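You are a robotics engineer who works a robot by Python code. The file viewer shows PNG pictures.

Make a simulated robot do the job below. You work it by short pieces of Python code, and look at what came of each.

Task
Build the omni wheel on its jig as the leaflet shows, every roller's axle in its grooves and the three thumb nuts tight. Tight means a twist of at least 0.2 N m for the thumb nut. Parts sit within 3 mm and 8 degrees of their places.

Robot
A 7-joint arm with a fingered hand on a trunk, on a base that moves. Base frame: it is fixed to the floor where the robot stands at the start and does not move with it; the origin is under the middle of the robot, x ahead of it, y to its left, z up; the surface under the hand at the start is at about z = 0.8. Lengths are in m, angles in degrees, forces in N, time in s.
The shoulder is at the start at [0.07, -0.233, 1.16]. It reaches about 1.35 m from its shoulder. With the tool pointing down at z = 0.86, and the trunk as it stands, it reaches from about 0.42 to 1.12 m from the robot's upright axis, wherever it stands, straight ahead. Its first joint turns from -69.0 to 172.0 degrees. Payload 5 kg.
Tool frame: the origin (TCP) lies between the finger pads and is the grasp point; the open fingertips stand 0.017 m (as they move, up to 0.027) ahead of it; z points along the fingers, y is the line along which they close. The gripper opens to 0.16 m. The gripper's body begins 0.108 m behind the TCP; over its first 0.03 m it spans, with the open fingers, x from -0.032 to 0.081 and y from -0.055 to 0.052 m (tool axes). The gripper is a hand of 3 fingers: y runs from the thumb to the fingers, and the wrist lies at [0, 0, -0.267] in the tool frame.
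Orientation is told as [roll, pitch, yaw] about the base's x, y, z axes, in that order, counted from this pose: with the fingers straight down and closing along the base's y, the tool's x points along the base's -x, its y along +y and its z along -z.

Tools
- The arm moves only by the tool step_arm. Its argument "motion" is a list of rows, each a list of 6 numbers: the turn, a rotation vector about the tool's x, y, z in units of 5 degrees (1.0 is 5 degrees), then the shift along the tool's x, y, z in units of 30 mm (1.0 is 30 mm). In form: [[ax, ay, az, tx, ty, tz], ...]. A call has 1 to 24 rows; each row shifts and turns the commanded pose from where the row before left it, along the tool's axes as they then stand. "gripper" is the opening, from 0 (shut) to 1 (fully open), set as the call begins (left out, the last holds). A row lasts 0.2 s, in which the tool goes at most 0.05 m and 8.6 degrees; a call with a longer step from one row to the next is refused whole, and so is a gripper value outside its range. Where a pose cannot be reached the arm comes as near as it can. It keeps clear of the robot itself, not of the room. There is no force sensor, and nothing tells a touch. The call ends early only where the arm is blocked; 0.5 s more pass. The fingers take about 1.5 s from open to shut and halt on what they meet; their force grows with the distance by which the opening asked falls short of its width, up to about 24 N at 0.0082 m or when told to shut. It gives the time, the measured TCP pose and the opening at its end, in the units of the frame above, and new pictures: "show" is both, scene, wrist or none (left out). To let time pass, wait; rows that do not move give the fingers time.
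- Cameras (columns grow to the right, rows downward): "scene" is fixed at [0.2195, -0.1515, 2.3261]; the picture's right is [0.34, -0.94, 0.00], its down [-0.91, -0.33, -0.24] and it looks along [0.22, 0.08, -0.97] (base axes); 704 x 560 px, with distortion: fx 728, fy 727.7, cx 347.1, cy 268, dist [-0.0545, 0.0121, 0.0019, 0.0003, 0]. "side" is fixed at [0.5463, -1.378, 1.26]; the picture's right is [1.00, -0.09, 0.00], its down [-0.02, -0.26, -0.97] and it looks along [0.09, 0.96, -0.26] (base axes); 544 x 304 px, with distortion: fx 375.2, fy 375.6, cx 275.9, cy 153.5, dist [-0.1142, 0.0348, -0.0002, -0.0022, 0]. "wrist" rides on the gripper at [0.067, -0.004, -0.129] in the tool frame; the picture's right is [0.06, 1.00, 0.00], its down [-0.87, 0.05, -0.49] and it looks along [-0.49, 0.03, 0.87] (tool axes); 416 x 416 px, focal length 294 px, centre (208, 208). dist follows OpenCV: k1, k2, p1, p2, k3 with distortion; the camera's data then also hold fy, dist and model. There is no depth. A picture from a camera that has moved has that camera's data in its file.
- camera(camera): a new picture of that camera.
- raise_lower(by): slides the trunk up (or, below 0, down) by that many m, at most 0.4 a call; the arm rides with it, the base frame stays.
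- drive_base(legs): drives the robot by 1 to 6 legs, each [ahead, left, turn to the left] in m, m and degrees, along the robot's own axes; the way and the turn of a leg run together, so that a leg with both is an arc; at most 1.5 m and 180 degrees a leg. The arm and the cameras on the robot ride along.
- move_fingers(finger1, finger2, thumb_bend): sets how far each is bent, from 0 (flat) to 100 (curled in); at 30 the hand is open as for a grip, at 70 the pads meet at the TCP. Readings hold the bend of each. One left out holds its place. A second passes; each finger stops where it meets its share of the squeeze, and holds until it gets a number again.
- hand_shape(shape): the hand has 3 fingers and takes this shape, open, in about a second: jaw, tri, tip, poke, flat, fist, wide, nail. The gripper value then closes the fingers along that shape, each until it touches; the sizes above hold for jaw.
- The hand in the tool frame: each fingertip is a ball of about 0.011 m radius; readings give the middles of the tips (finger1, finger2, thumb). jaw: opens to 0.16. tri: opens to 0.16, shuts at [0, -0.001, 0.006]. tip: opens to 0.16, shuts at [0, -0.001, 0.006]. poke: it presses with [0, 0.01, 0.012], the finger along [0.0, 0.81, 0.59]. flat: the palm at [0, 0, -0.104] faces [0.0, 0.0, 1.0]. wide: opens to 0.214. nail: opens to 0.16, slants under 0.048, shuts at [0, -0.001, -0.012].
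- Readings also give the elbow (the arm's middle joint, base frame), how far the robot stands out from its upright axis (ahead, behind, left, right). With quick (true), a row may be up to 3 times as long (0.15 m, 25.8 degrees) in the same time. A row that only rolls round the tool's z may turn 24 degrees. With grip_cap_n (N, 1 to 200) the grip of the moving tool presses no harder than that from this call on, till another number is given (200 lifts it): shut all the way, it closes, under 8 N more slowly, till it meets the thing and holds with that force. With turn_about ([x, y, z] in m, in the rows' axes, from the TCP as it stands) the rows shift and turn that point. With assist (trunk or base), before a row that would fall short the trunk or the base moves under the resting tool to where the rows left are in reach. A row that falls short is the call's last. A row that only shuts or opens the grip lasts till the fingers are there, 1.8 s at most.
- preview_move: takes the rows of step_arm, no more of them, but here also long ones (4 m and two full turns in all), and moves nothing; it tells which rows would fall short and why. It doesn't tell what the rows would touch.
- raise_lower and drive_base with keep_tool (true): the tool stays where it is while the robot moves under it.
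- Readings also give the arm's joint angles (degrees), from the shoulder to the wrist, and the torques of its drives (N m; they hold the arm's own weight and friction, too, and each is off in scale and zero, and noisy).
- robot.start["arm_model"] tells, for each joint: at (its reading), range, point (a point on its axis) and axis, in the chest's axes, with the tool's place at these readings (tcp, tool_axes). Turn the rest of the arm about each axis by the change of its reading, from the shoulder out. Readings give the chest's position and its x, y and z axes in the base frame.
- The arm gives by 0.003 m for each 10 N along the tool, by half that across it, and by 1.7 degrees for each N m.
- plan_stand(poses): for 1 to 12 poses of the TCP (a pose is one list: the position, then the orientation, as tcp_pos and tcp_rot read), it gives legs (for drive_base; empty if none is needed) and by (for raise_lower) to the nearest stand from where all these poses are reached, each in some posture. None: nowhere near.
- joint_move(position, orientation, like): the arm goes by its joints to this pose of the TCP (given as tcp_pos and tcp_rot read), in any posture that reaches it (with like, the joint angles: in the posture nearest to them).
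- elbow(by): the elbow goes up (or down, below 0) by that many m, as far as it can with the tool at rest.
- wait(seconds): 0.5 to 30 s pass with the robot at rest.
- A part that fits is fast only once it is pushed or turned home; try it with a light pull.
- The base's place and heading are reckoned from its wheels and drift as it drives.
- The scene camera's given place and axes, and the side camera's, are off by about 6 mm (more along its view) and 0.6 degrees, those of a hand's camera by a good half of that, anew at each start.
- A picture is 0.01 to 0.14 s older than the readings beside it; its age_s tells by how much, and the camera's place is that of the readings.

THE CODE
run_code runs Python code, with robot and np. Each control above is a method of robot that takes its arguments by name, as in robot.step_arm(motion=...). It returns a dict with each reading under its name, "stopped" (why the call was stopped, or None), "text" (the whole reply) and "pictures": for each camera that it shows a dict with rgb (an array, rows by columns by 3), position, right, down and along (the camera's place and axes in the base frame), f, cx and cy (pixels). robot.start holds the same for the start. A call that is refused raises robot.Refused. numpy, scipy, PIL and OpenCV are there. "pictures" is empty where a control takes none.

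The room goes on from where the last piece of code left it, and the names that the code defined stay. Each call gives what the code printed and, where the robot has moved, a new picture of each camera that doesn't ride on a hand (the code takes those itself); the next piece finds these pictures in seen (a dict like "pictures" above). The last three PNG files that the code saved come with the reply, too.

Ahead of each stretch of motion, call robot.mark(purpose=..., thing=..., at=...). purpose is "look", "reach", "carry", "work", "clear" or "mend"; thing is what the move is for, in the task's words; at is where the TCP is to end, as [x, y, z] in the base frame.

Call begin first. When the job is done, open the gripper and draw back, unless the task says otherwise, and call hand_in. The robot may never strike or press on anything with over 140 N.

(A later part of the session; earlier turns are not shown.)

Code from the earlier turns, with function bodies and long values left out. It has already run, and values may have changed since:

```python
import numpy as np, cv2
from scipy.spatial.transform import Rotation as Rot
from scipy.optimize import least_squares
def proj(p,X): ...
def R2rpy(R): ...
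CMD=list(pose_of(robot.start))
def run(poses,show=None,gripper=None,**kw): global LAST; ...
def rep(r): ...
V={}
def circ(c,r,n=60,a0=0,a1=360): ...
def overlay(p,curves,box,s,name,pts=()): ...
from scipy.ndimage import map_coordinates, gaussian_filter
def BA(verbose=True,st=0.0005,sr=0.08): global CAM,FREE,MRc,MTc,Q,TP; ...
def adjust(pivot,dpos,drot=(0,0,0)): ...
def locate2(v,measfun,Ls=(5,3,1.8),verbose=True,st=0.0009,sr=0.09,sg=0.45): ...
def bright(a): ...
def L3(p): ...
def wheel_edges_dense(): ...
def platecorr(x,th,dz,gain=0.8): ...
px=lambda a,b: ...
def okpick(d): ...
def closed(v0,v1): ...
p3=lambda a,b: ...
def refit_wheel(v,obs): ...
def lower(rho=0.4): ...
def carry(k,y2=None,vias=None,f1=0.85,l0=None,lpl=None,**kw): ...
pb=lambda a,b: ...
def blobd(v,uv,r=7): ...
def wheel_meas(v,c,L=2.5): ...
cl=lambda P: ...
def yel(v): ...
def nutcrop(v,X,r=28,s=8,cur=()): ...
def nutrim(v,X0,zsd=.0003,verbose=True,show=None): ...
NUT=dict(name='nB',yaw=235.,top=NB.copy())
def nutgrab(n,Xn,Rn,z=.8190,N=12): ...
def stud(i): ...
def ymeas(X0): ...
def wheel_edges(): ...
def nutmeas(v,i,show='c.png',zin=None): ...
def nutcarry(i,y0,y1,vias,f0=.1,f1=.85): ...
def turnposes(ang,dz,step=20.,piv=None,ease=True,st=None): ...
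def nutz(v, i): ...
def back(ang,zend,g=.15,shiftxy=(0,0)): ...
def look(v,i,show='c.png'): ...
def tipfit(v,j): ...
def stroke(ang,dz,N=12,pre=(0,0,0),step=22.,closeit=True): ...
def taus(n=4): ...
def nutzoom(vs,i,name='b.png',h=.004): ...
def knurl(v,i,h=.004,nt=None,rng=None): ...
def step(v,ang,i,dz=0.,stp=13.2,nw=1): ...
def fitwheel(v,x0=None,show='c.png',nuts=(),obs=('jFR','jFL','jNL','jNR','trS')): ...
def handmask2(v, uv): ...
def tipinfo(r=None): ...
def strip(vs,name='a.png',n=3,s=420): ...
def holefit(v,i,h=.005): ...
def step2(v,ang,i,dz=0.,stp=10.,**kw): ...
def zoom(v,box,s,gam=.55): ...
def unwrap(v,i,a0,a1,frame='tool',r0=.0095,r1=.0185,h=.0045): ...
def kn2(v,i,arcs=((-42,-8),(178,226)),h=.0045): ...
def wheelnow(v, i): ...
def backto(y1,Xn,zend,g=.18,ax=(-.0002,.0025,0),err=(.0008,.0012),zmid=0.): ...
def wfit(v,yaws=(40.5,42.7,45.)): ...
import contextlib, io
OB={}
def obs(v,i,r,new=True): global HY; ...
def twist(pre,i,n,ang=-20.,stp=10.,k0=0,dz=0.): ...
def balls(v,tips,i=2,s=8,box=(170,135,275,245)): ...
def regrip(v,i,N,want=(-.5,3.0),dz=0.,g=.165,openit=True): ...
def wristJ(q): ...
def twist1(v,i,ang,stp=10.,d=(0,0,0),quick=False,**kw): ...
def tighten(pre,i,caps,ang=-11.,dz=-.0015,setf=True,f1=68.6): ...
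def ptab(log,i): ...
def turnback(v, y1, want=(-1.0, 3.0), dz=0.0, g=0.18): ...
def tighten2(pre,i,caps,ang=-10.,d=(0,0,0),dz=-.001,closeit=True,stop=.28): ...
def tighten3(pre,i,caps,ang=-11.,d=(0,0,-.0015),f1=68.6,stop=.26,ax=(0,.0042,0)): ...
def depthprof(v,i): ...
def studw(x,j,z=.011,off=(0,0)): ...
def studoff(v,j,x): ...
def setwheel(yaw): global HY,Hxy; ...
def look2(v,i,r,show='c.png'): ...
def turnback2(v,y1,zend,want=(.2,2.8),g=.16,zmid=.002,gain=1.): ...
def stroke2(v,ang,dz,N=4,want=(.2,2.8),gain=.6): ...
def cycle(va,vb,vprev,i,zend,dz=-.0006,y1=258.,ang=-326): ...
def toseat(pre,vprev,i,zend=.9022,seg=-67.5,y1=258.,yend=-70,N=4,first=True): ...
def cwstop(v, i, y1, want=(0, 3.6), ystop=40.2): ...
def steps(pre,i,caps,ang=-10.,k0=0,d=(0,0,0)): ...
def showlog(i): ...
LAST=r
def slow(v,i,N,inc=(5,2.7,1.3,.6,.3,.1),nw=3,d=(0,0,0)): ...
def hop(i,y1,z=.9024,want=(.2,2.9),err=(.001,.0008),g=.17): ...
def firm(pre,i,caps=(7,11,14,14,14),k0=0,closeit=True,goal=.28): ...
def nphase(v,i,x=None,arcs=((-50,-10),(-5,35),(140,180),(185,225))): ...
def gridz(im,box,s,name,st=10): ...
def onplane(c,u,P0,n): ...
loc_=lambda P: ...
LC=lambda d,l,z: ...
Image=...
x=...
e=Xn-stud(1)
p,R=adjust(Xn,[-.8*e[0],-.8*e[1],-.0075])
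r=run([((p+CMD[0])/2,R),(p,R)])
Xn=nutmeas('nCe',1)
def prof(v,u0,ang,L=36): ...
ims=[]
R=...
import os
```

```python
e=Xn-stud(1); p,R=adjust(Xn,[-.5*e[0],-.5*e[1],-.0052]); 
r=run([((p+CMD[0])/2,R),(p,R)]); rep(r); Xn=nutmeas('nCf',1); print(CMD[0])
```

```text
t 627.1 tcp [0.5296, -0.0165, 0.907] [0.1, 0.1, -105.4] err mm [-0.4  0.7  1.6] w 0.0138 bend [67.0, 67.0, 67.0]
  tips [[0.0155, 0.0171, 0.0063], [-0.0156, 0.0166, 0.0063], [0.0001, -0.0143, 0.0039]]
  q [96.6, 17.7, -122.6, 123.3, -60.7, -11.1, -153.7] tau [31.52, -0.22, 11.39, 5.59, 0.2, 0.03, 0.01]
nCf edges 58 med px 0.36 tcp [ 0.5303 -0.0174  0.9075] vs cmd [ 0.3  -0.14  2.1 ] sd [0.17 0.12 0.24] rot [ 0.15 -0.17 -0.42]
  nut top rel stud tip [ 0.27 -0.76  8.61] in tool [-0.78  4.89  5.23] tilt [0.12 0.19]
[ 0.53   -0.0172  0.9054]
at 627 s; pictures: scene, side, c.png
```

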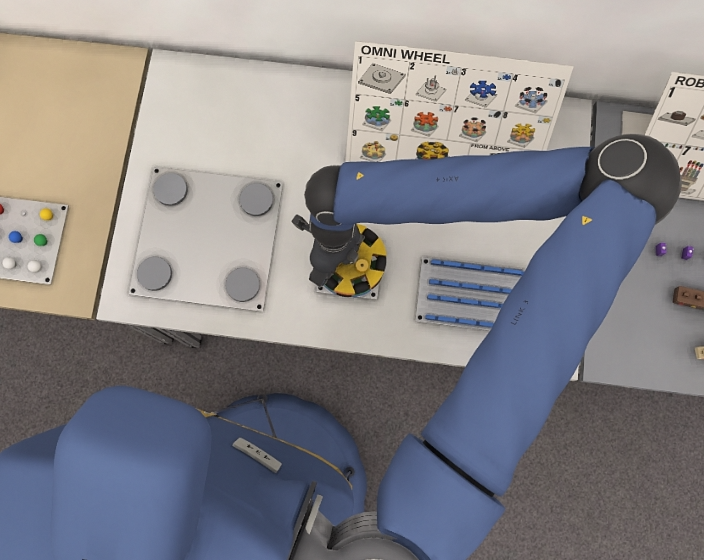

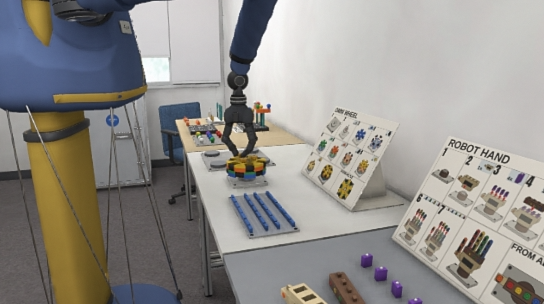

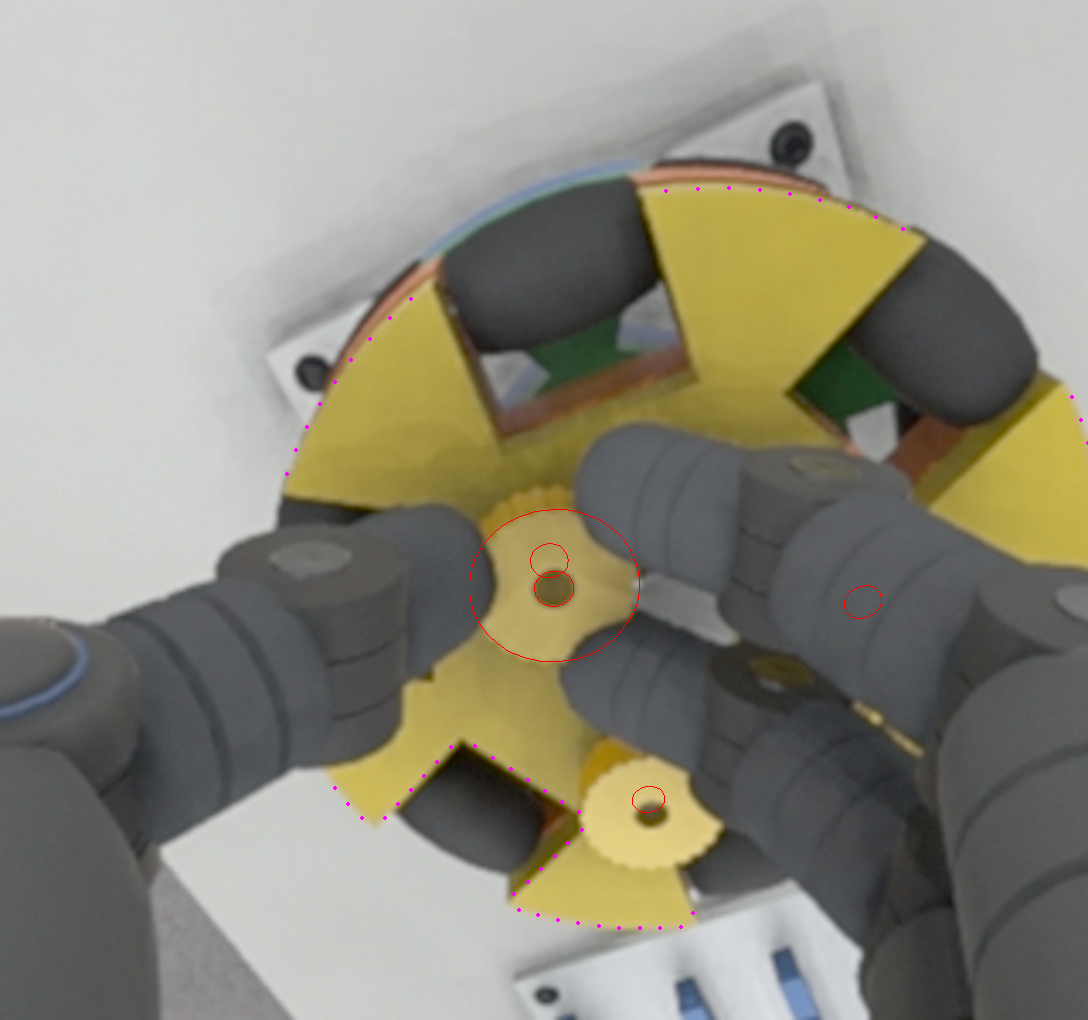

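```python
with contextlib.redirect_stdout(io.StringIO()): x=wfit('nCf')
print(x.round(2))
NUTS_ON=[2,0,1]; NUT['h']=.008; NUT['ax']=np.array([-.0006,.0046,0]); NUT['i']=1
st=(CMD[0]+np.array([-.0002,.0004,-.0013]),CMD[1].copy())
pw=[st]+turnposes(-320,-.0011,22.,st=st); robot.mark(purpose='work',thing='thumb nut',at=L3(pw[-1][0]))
r=run(pw,grip_cap_n=6,quick=True); NUT['yaw']-=320; rep(r); e=look2('nC1',1,r)
```

```text
[ 0.55 -0.04  0.88 -0.45  0.18 39.93]
t 631.0 tcp [0.5294, -0.0192, 0.9039] [0.0, -0.3, -65.7] err mm [-0.2  0.8  0.9] w 0.0145 bend [67.0, 67.0, 67.0]
  tips [[0.0149, 0.0159, 0.0059], [-0.0144, 0.0178, 0.0061], [-0.0002, -0.0161, 0.005]]
  q [88.1, 21.7, -112.4, 122.4, -71.5, -13.9, 164.4] tau [31.08, -0.44, 12.6, 4.67, 0.78, -0.37, 0.02]
nC1 631.0 yaw -65 j7 164.4 tau [0.78, -0.37, 0.02] h 7.7 (1.0) wheel [-0.6  0.1 39.2] err [0.8 0.2 1.7] cmd z 0.903 
     y [ 15.9  17.8 -16.1] z [5.9 6.1 5. ] nut [-0.6  4.4  3.3] tool phase 12.6 12.6 wheel phase 12.5 12.5
at 631 s; pictures: scene, side, c.png
```

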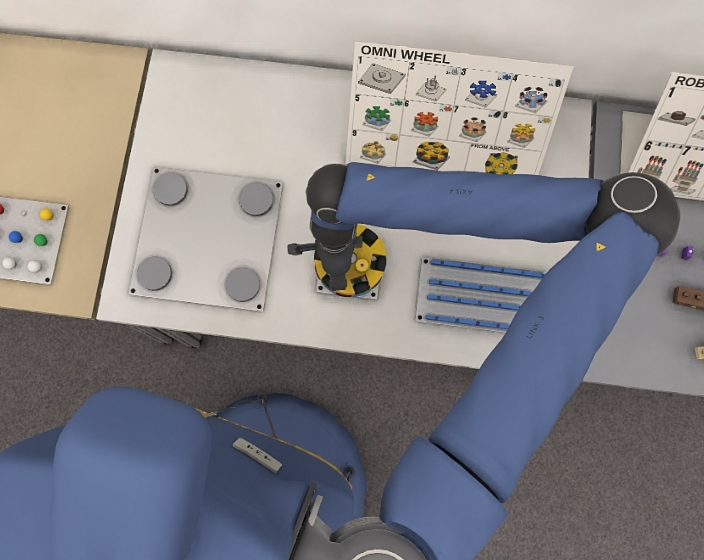

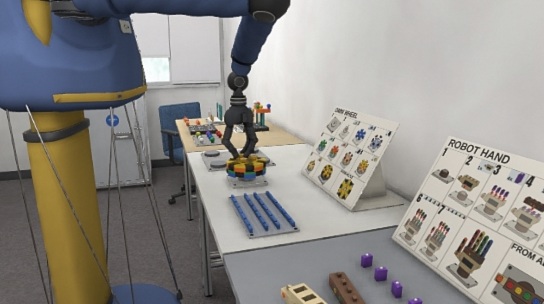

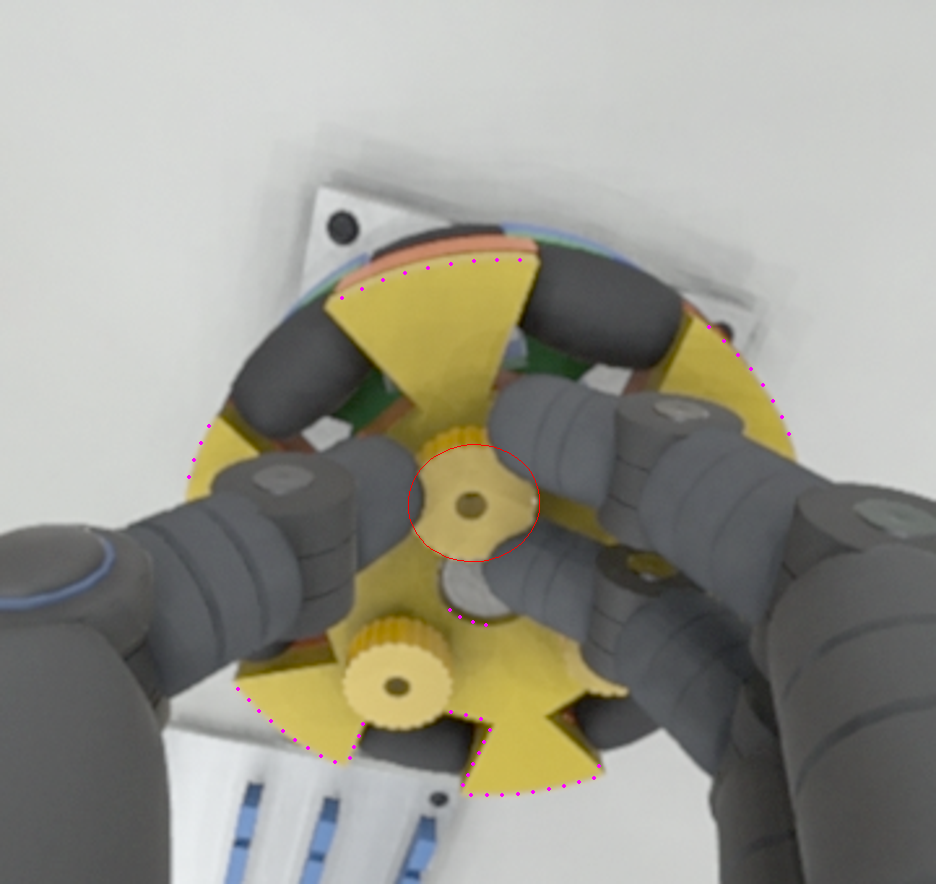

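```python
def cycle2(va,vb,vprev,i,zend,dz=-.0005,y1=258.,ang=-326,zmid=.007):
    r=turnback2(vprev,y1,zend,zmid=zmid); e=look2(va,i,r,'d.png')
    if not(abs(e[0]-.2)<2.2 and abs(e[1]-2.8)<2.4 and np.hypot(*OB[va]['x'][3:5])<1): return False
    r=stroke2(va,ang,dz); e=look2(vb,i,r); return np.hypot(*OB[vb]['x'][3:5])<1 and OB[vb]['tips'][:2,1].min()>11
print('B',nphase('nC1',2))
ok=cycle2('nC2a','nC2b','nC1',1,.9032); print(ok)
if 'nC2b' in OB: print('B',nphase('nC2b',2))
```

```text
B [(np.float64(3.1), 0.25), (np.float64(3.3), 0.18), (np.float64(4.1), 0.17), (np.float64(3.9), 0.07)]
nC2a 635.8 yaw 258.0 j7 -155.1 tau [0.2, 0.04, -0.02] h 7.98 (0.6) wheel [-0.3  0.4 39.8] err [1.1 0.4 1.3] cmd z 0.9032 
     y [ 24.4  23.8 -25.7] z [7.1 6.6 4.1] nut [-0.3  2.4  2.8] tool phase 4.9 5.2 wheel phase 11.8 12.1
nC2b 640.4 yaw -68.0 j7 166.6 tau [0.16, 0.15, 0.04] h 7.08 (0.8) wheel [-0.1  0.1 39.6] err [0.1 0.5 1.8] cmd z 0.9027 
     y [ 16.4  18.1 -20.1] z [5.8 5.6 4.1] nut [-0.5  3.1  3.7] tool phase 7.6 7.8 wheel phase 10.5 10.7
True
B [(np.float64(3.6), 0.27), (np.float64(3.9), 0.18), (np.float64(4.1), 0.16), (np.float64(3.4), 0.14)]
at 641 s; pictures: scene, side, d.png, c.png
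```

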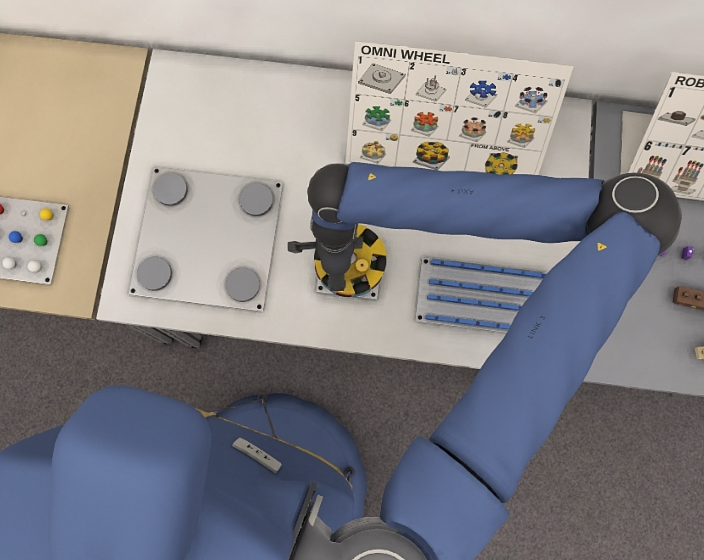

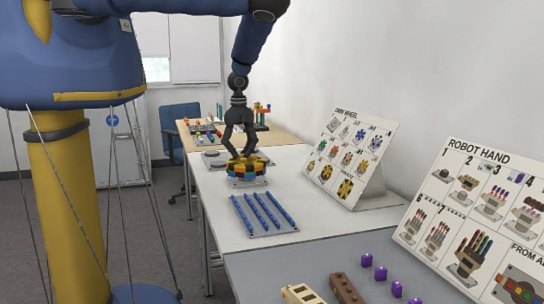

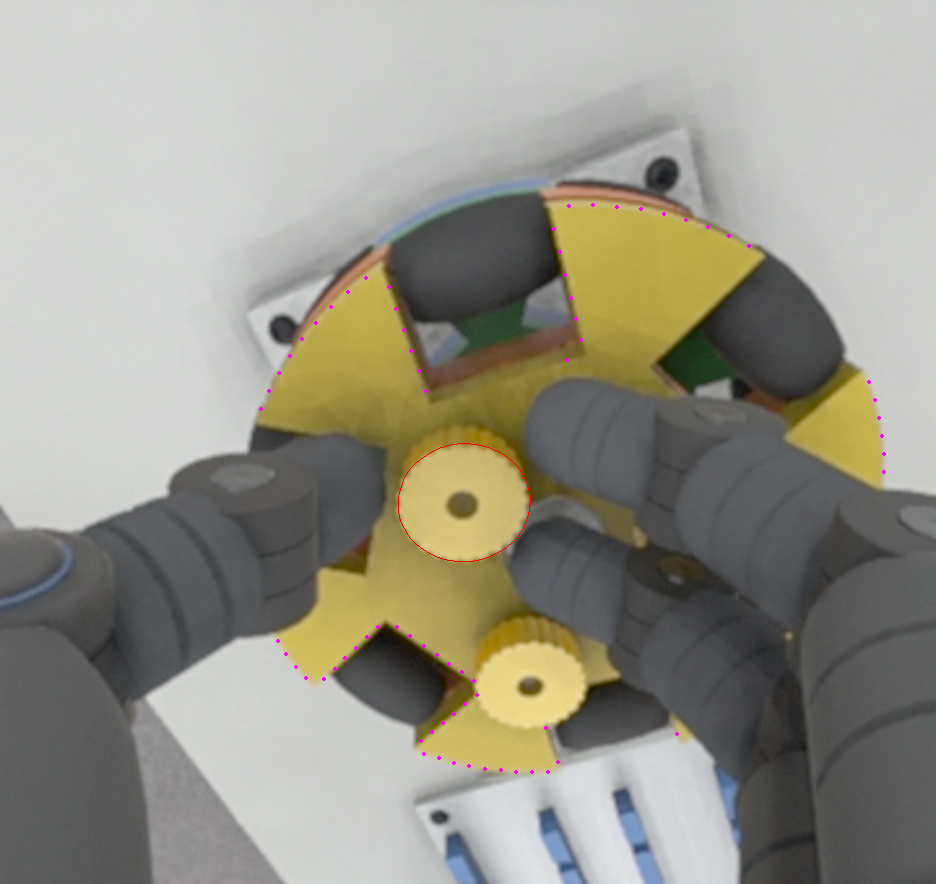

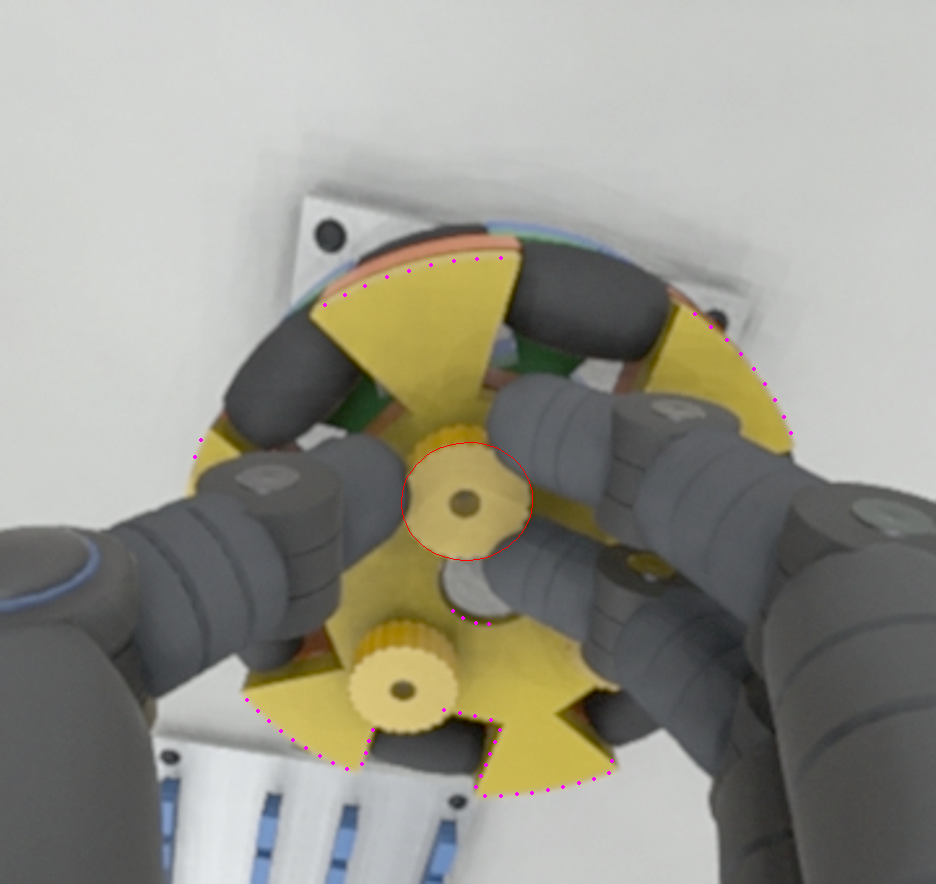

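```python
ok=cycle2('nC3a','nC3b','nC2b',1,.9030); print(ok)
if ok:
    print('B',nphase('nC3b',2))
    ok=cycle2('nC4a','nC4b','nC3b',1,.9029,dz=-.0004); print(ok)
    if 'nC4b' in OB: print('B',nphase('nC4b',2))
```

```text
nC3a 645.6 yaw 258.0 j7 -155.1 tau [0.2, 0.02, -0.07] h 7.3 (0.5) wheel [-0.1  0.3 39.7] err [ 0.9 -0.5  2.7] cmd z 0.903 
     y [ 22.9  24.  -24.1] z [7.2 5.8 5.8] nut [1.  1.8 4.7] tool phase 4.1 4.1 wheel phase 11.0 11.0
nC3b 650.4 yaw -68.0 j7 167.7 tau [0.47, -0.75, -0.05] h 6.05 (0.9) wheel [-0.5  0.2 39.5] err [0.4 0.2 2.9] cmd z 0.9025 
     y [ 16.1  16.7 -19.1] z [6.9 6.3 6.9] nut [-0.1  3.   5.6] tool phase 13.1 13.0 wheel phase 1.3 1.2
True
B [(np.float64(3.0), 0.26), (np.float64(3.4), 0.25), (np.float64(3.6), 0.17), (np.float64(4.3), 0.09)]
nC4a 655.6 yaw 258.0 j7 -154.7 tau [0.04, 0.17, -0.02] h 6.31 (0.5) wheel [-0.1  0.4 39.7] err [ 0.7 -1.3  1.7] cmd z 0.9029 
     y [ 22.4  23.1 -25. ] z [6.9 5.2 5.1] nut [1.5 2.1 4.6] tool phase 8.9 9.1 wheel phase 0.8 1.0
nC4b 660.2 yaw -68.0 j7 166.8 tau [0.48, 0.0, 0.02] h 5.04 (1.0) wheel [-0.9  0.2 39.5] err [-0.2 -0.6  3.2] cmd z 0.9025 
     y [ 17.1  17.1 -19.4] z [5.9 5.9 4.3] nut [-0.1  3.6  6.9] tool phase 9.9 10.4 wheel phase 12.7 13.2
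True
B [(np.float64(3.3), 0.24), (np.float64(3.8), 0.23), (np.float64(3.2), 0.14), (np.float64(3.0), 0.16)]
at 660 s; pictures: scene, side, d.png, c.png
```

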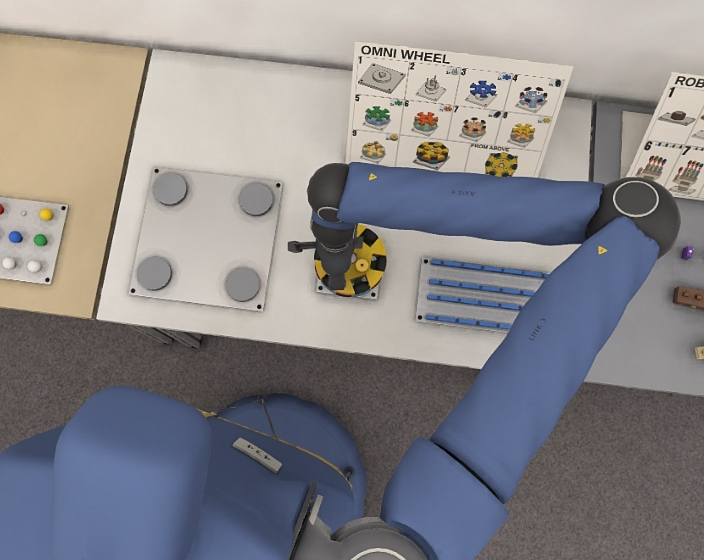

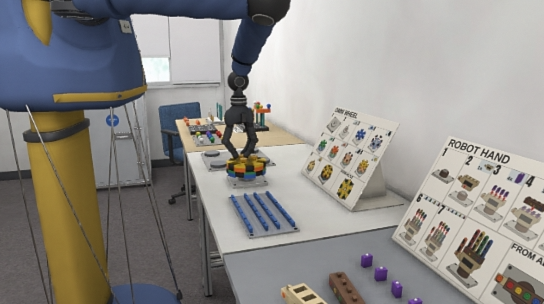

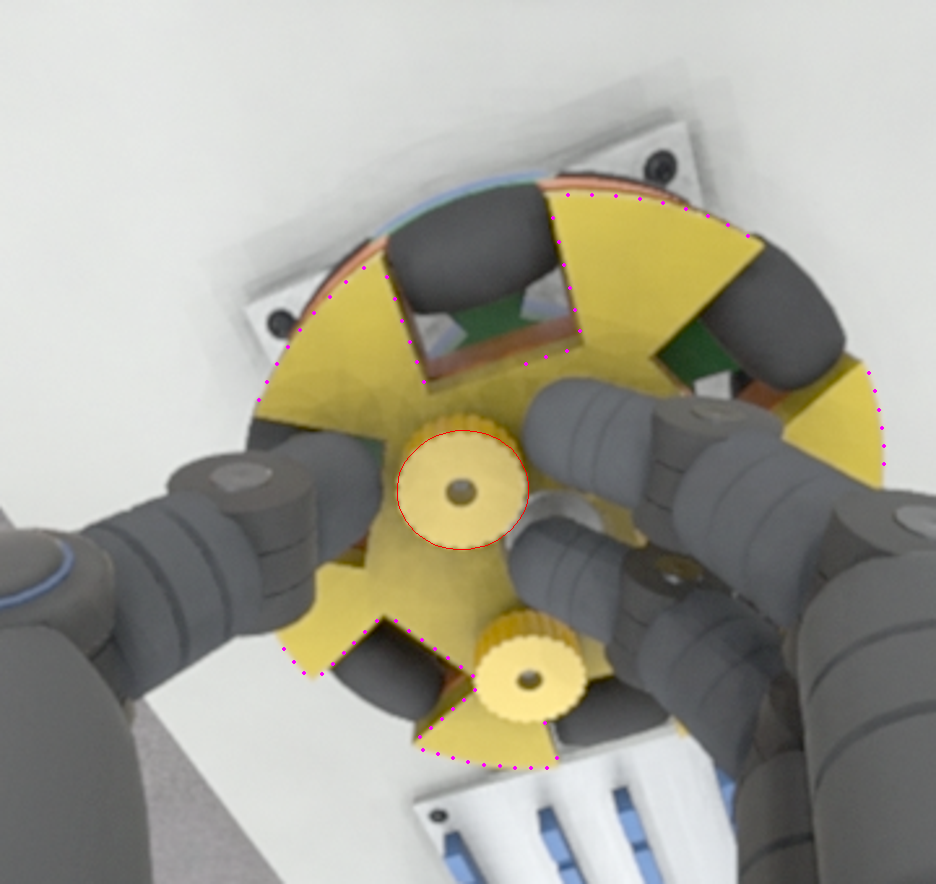

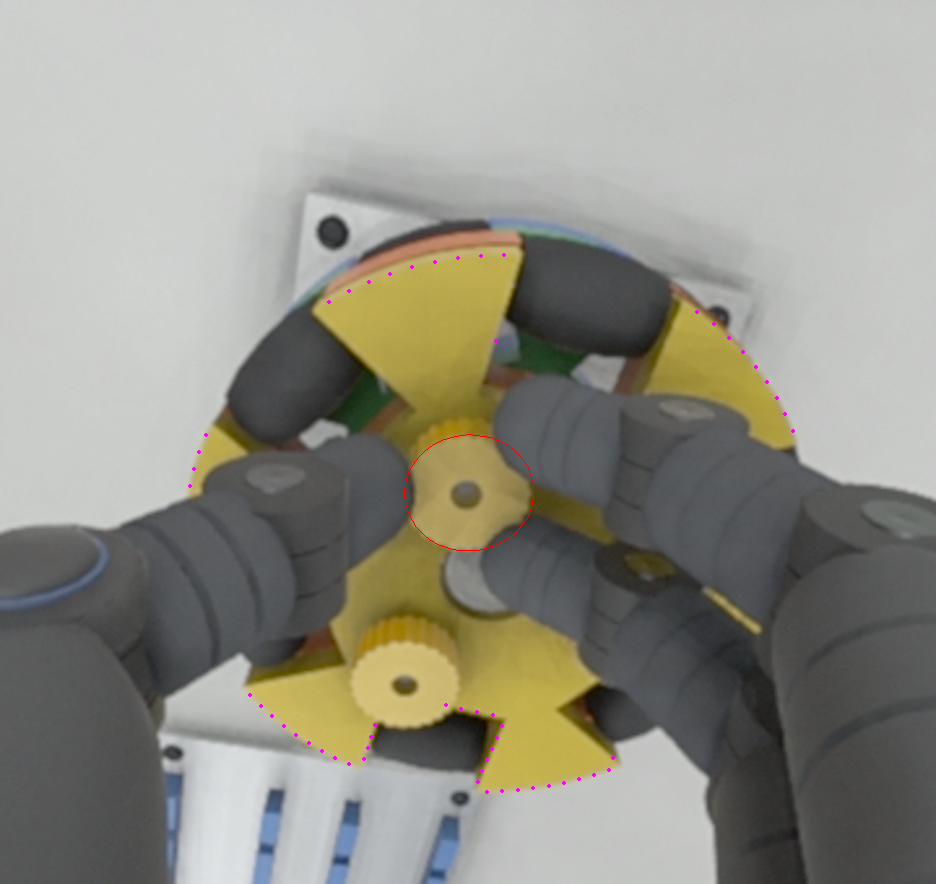

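```python
r=turnback2('nC4b',258.,.9021,zmid=.007); e=look2('nC5a',1,r,None)
if abs(e[0]-.2)<2.2 and abs(e[1]-2.8)<2.4 and np.hypot(*OB['nC5a']['x'][3:5])<1:
    r=stroke2('nC5a',-210,-.0003); e=look2('nC5b',1,r)
    o=OB['nC5b']; print('tool phase', (o['ph']+NUT['yaw']-o['x'][5])%15)
```

```text
nC5a 665.3 yaw 258.0 j7 -155.6 tau [0.17, 0.08, -0.02] h 5.55 (0.5) wheel [-0.1  0.4 39.8] err [ 0.1 -1.5  2.7] cmd z 0.9021 
     y [ 23.9  23.5 -24.9] z [5.7 6.8 4.9] nut [0.9 2.3 5.5] tool phase 5.7 6.1 wheel phase 12.4 12.8
nC5b 668.5 yaw 48.0 j7 50.7 tau [1.39, -0.5, -0.21] h 3.56 (0.3) wheel [-0.3  0.1 39.7] err [-0.4 -2.1  3.5] cmd z 0.9018 
     y [ 17.2  18.9 -18.1] z [6.5 8.1 4.9] nut [-0.7  3.2  8. ] tool phase 0.1 15.0 wheel phase 7.4 7.3
tool phase 0.6479854779543146
at 669 s; pictures: scene, side, c.png
```

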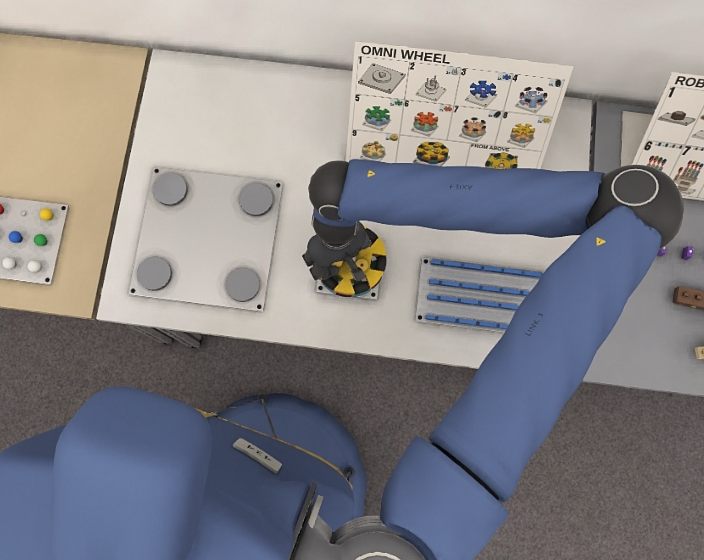

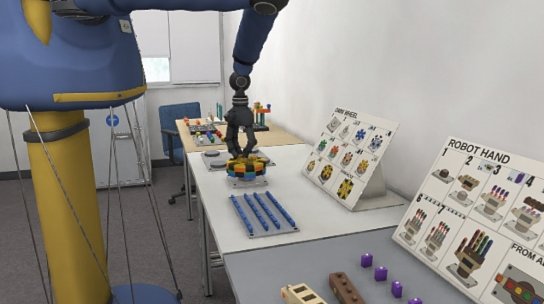

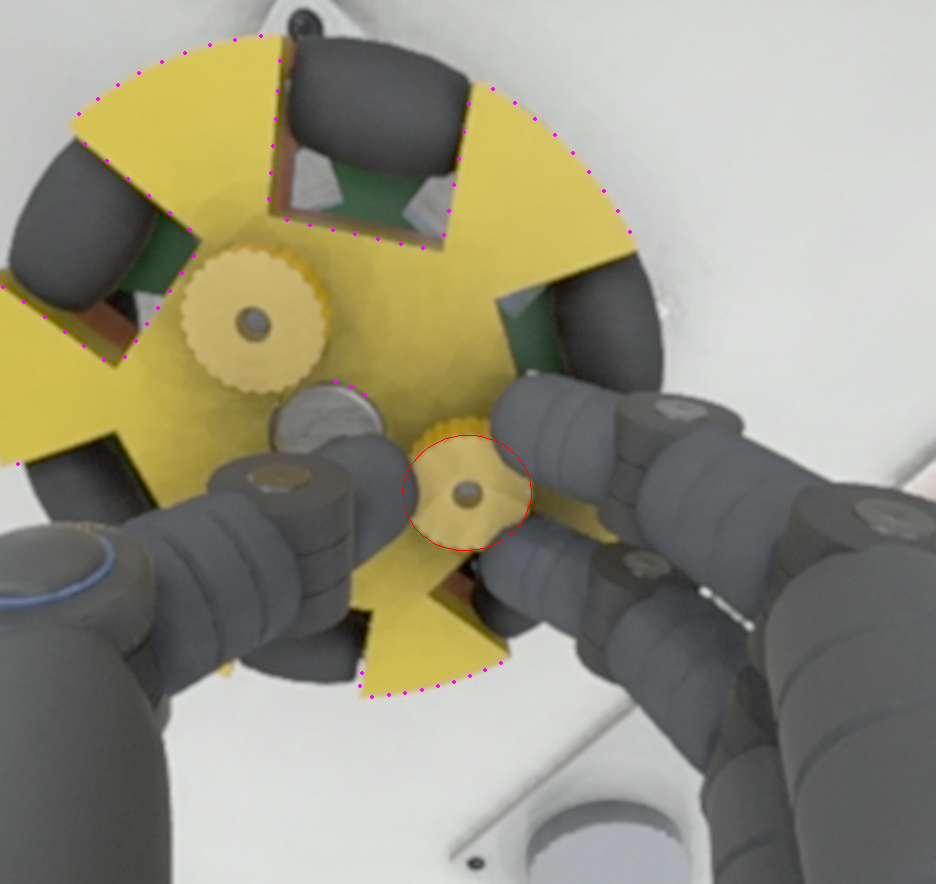

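```python
v='nC5b'; print('A',nphase(v,0)); c,X=locate2(v,ymeas(stud(1)+[0,0,.006]))
for i in (0,1):
    u,rr,s=holefit(v,i,.0042); q=least_squares(lambda h:proj(c,stud(i)+[0,0,h[0]*1e-3])[0]-u,[6.]); print(i,q.x,q.fun,rr,s)
print(LAST['tcp_pos'],LAST['tcp_rot'],CMD[0],R2rpy(CMD[1]),LAST['joint torques'],LAST['chest'] if 'chest' in LAST else [k for k in LAST])
for w in ['nC1','nC2a','nC2b','nC3a','nC3b','nC4a','nC4b','nC5a','nC5b']: print(w,OB[w]['tau'])
a=bright(V[v]['rgb']).astype(np.uint8)[80:260,90:300]; Image.fromarray(a).resize((210*5,180*5),Image.BICUBIC).save('c.png')
```

```text
A [(np.float64(5.7), 0.24), (np.float64(5.4), 0.58), (np.float64(14.9), 0.36), (np.float64(14.2), 0.41)]
nC5b edges 80 med px 0.12 tcp [ 0.5364 -0.0214  0.9053] vs cmd [-0.4  -2.12  3.48] sd [0.08 0.08 0.13] rot [-0.03 -0.03 -0.55]
0 [4.8969] [0.3667 0.1636] 3.458460682892522 [-1.8797 -1.0412]
1 [3.455] [-0.3136  0.0206] 5.8430110151289085 [-0.1566 -2.46  ]
[0.5366, -0.0215, 0.9038] [-0.1, 0.0, 47.4] [ 0.5368 -0.0192  0.9018] [ 0.  0. 48.] [30.73, -1.78, 14.3, 4.32, 1.39, -0.5, -0.21] ['stopped', 'text', 'time_s', 'tcp_pos', 'tcp_rot', 'grip_width', 'shape', 'bend', 'fingertips', 'joint angles', 'joint torques', 'elbow', "joints allow a turn about the tool's z of", 'trunk travel left (down, up)', 'robot x, y, heading', 'stands out', 'chest position', 'chest axes', 'pictures']
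nC1 [31.08, -0.44, 12.6, 4.67, 0.78, -0.37, 0.02]
nC2a [31.41, 0.77, 9.94, 4.39, 0.2, 0.04, -0.02]
nC2b [30.69, -0.28, 11.02, 5.98, 0.16, 0.15, 0.04]
nC3a [32.25, -0.34, 10.12, 4.19, 0.2, 0.02, -0.07]
nC3b [32.26, 0.53, 13.76, 4.06, 0.47, -0.75, -0.05]
nC4a [31.96, 0.49, 10.34, 4.4, 0.04, 0.17, -0.02]
nC4b [30.48, 0.07, 13.06, 6.27, 0.48, 0.0, 0.02]
nC5a [31.49, 0.67, 10.16, 4.24, 0.17, 0.08, -0.02]
nC5b [30.73, -1.78, 14.3, 4.32, 1.39, -0.5, -0.21]
at 669 s; pictures: c.png
```

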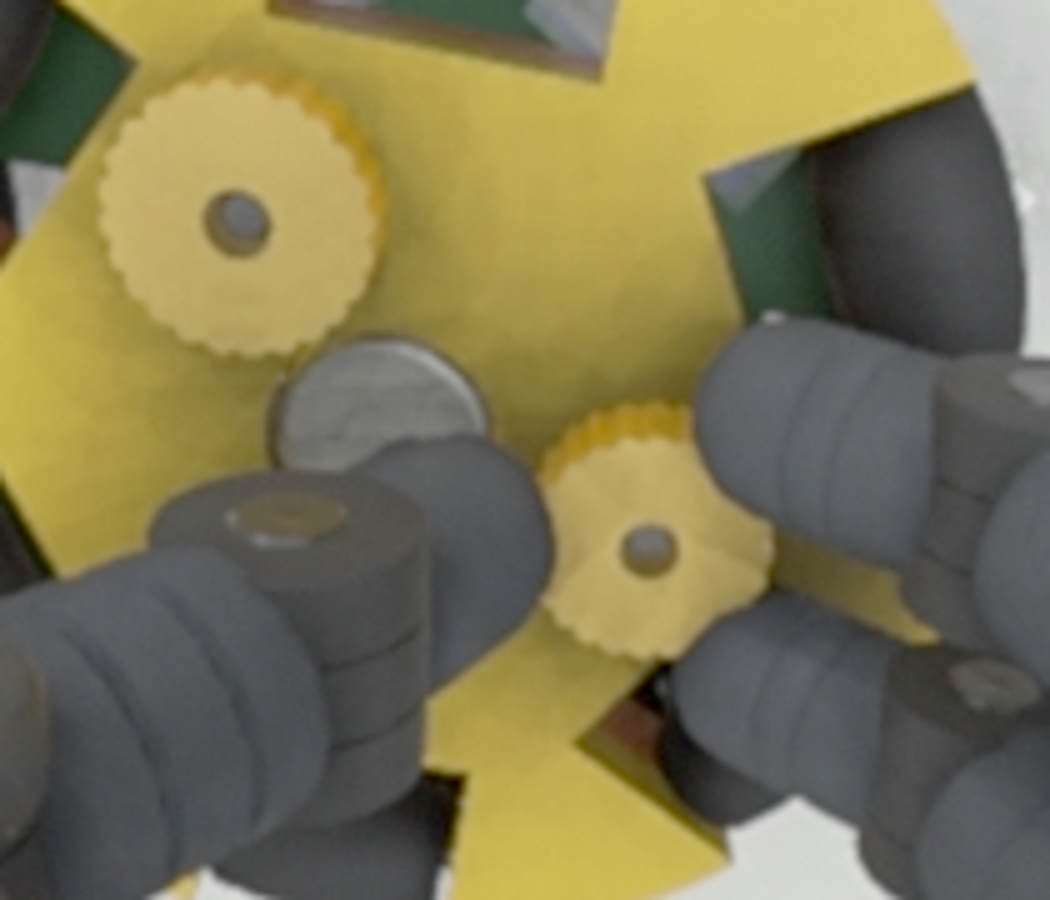

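```python
am=robot.start['arm_model']; print(am if not isinstance(am,dict) else {k:(v if k!='joints' else v[:2]) for k,v in am.items()})
print(LAST['chest position'],LAST['chest axes'],LAST['joint angles'],LAST['trunk travel left (down, up)'])
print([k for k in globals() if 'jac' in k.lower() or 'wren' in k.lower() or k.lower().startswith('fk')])
```

```text
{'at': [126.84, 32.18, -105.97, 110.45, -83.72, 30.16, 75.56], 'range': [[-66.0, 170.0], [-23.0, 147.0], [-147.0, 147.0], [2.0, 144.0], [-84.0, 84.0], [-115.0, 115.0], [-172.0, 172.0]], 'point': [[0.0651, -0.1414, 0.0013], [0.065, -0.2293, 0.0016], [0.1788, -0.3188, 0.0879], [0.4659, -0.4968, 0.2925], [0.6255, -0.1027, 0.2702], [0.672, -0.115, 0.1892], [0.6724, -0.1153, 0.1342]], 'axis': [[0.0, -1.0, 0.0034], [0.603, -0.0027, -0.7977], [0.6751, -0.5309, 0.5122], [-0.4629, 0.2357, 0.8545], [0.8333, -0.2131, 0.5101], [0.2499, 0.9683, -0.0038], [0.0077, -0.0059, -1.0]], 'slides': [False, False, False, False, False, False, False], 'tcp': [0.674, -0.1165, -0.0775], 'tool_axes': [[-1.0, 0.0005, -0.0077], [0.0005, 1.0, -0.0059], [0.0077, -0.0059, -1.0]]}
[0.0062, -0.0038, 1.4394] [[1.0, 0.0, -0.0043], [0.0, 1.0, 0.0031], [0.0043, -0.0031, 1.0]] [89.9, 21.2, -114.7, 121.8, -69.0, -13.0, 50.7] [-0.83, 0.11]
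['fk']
at 669 s; pictures: none, as the robot has not moved
```

```python
def jac(q):
    P=np.array(am['point']); A=np.array(am['axis']); t=np.array(am['tcp'],float)
    for j in range(7):
        Rj=Rot.from_rotvec(A[j]/np.linalg.norm(A[j])*np.radians(q[j]-am['at'][j])); o=P[j].copy()
        P[j+1:]=o+Rj.apply(P[j+1:]-o) if j<6 else P[j+1:]; A[j+1:]=Rj.apply(A[j+1:]) if j<6 else A[j+1:]; t=o+Rj.apply(t-o)
    t=t+[0,0,-.008]
    return np.array([np.r_[np.cross(A[j],t-P[j]),A[j]] for j in range(7)])
J=jac(LAST['joint angles']); print(J.round(2))
free=np.mean([OB[w]['tau'] for w in ['nC2a','nC3a','nC4a','nC5a']],0); free2=np.mean([OB[w]['tau'] for w in ['nC2b']],0)
sg=np.array([.8,.6,.8,.6,.12,.12,.04])
for w in ['nC1','nC3b','nC4b','nC5b']:
    d=np.array(OB[w]['tau'])-(free+free2)/2
    A_=np.r_[J/sg[:,None],np.diag([0,0,0,1/.1,1/.1,0])]; x=np.linalg.lstsq(A_,np.r_[d/sg,np.zeros(6)],rcond=None)[0]
    print(w,'hand pushes with',x.round(2),'sd',np.sqrt(np.diag(np.linalg.inv(A_.T@A_))).round(2))
```

```text
[[ 0.54  0.    0.46  0.   -1.    0.  ]
 [ 0.22 -0.46  0.    0.   -0.   -1.  ]
 [ 0.19  0.51  0.37  0.93 -0.36  0.  ]
 [-0.56  0.01  0.09  0.15  0.39  0.91]
 [-0.05  0.36 -0.    0.97  0.14 -0.22]
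 [-0.27 -0.04 -0.   -0.14  0.99 -0.01]
 [ 0.    0.   -0.    0.01 -0.01 -1.  ]]
nC1 hand pushes with [ 1.31  1.99 -0.24  0.   -0.02 -0.01] sd [0.49 0.4  1.37 0.1  0.1  0.04]
nC3b hand pushes with [ 2.8   1.36  1.5   0.01 -0.01  0.05] sd [0.49 0.4  1.37 0.1  0.1  0.04]
nC4b hand pushes with [-0.23  0.95  1.63  0.01 -0.04 -0.01] sd [0.49 0.4  1.37 0.1  0.1  0.04]
nC5b hand pushes with [ 1.62  4.   -0.42 -0.01 -0.    0.22] sd [0.49 0.4  1.37 0.1  0.1  0.04]
at 669 s; pictures: none, as the robot has not moved
```

```python
for j in range(2):
    r=robot.wait(seconds=.5); print(r['joint torques'],r['tcp_pos'],r['tcp_rot'],tipinfo(r))
e=look2('nC5c',1,r,None)
```

```text
[31.66, -1.82, 13.72, 5.0, 1.18, -0.71, 0.1] [0.5365, -0.0212, 0.9037] [0.0, 0.1, 47.7] [[15.0, 17.2, 6.5], [-15.5, 17.2, 6.8], [-0.5, -18.8, 6.6]]
[32.0, -1.58, 13.19, 4.57, 1.17, -0.87, 0.04] [0.5365, -0.0212, 0.9037] [0.0, 0.1, 47.7] [[15.0, 17.2, 6.5], [-15.0, 17.9, 5.7], [-0.5, -18.8, 6.6]]
nC5c 673.3 yaw 48.0 j7 50.8 tau [1.17, -0.87, 0.04] h 3.66 (0.4) wheel [-0.1  0.1 39.8] err [-0.5 -1.6  3.4] cmd z 0.9018 
     y [ 17.2  17.9 -18.8] z [6.5 5.7 6.6] nut [-0.4  2.8  7.8] tool phase 0.6 0.4 wheel phase 7.9 7.7
at 674 s; pictures: scene, side
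```

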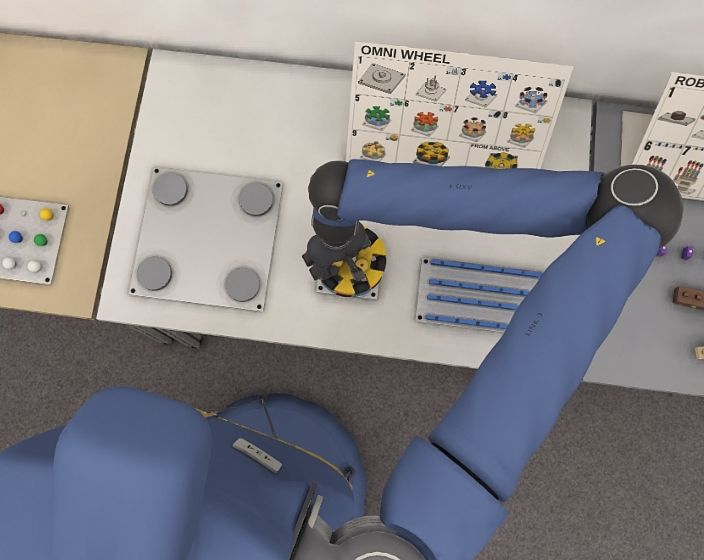

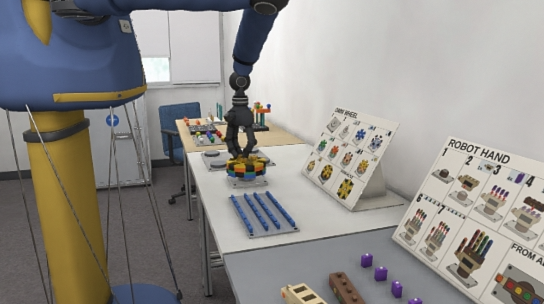

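```python
def seg(v,i,a,d=(0,0,0),show=None):
    pw=turnposes(a,0,19.,ease=False); n=len(pw); pw=[(p+np.array(d)*(j+1)/n,R) for j,(p,R) in enumerate(pw)]
    r=run(pw); NUT['yaw']+=a; look2(v,i,r,show); o=OB[v]; return (o['ph']+R2rpy(TP[v][1])[2]-o['x'][5])%15
robot.mark(purpose='work',thing='thumb nut',at=L3(CMD[0]))
ph0=.6; 
for k,(a,d) in enumerate([(-37.5,(-.0006,-.0009,-.0005)),(-37.5,(0,0,0)),(-37.5,(0,0,0))]):
    v='nC6%d'%k; ph=seg(v,1,a,d,'c.png'); o=OB[v]; print('   tool phase',round(ph,1))
    if abs((ph-ph0+7.5)%15-7.5)>3 or np.hypot(*o['x'][3:5])>1.2 or o['tips'][:2,1].min()<11 or o['tau'][6]>.15: break
    ph0=ph
```

```text
nC60 674.5 yaw 10.5 j7 88.0 tau [0.69, -0.71, -0.04] h 3.66 (0.2) wheel [ 0.2  0.1 39.9] err [-0.2 -0.6  3.8] cmd z 0.9013 
     y [ 17.2  17.9 -17.8] z [6.5 5.7 6.4] nut [-0.5  3.   7.7] tool phase 14.3 13.7 wheel phase 14.1 13.5
   tool phase 14.3
nC61 678.7 yaw -27.0 j7 125.9 tau [-0.01, -0.85, 0.08] h 4.46 (0.6) wheel [-0.3  0.3 40.4] err [-0.2 -0.8  3.1] cmd z 0.9013 
     y [ 16.   17.9 -17.7] z [6.3 5.7 4.7] nut [-0.   3.3  6.2] tool phase 13.2 13.9 wheel phase 5.9 6.6
   tool phase 13.2
nC62 679.5 yaw -64.5 j7 163.2 tau [0.25, -0.9, 0.18] h 4.83 (0.3) wheel [-0.8  0.2 39.8] err [-0.1 -0.   3.6] cmd z 0.9013 
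     y [ 16.   17.5 -18.7] z [6.3 7.4 5.9] nut [-0.2  3.2  6.4] tool phase 4.5 5.2 wheel phase 4.3 5.0
   tool phase 4.5
at 680 s; pictures: scene, side, c.png
```

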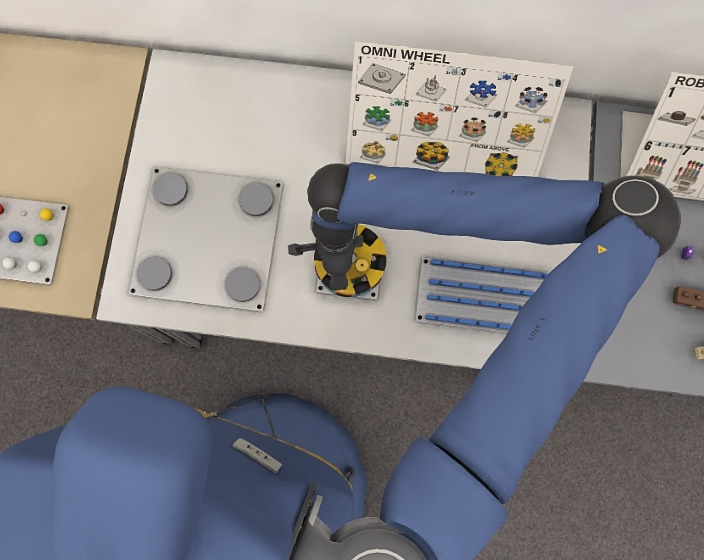

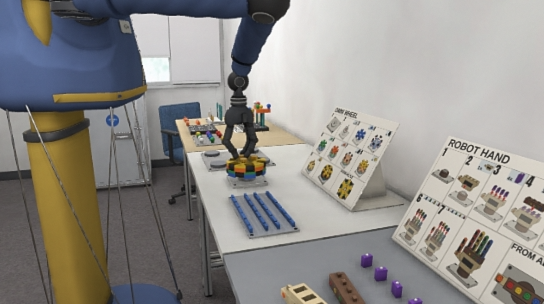

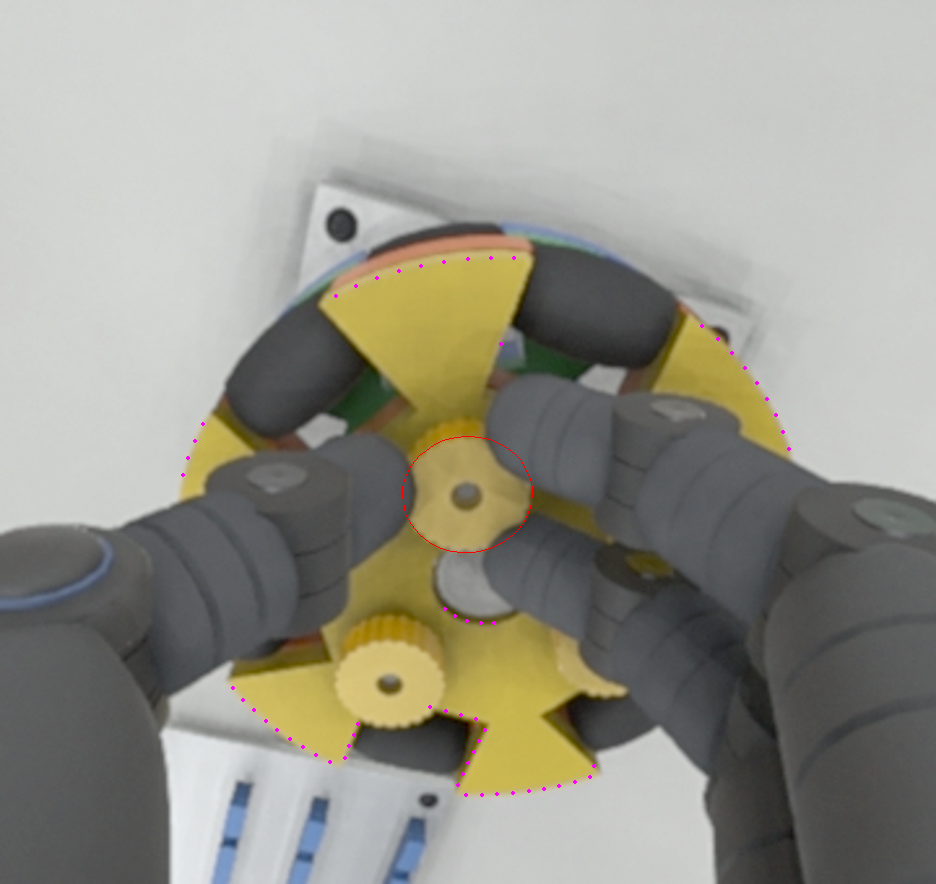

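```python
r=turnback2('nC62',-9.,.9017,want=(.2,2.9),zmid=.002,gain=.5); e=look2('nC7',1,r); print('B',nphase('nC62',2))
```

```text
nC7 681.6 yaw -9.0 j7 107.5 tau [0.07, 0.1, -0.06] h 4.22 (0.4) wheel [ 0.   0.1 41. ] err [ 0.2 -0.5  3.1] cmd z 0.9017 
     y [ 23.   23.7 -24.8] z [6.4 6.4 5.1] nut [0.6 2.7 6.9] tool phase 14.5 14.9 wheel phase 4.4 4.8
B [(np.float64(10.2), 0.23), (np.float64(10.6), 0.21), (np.float64(11.9), 0.2), (np.float64(11.1), 0.29)]
at 682 s; pictures: scene, side, c.png
```

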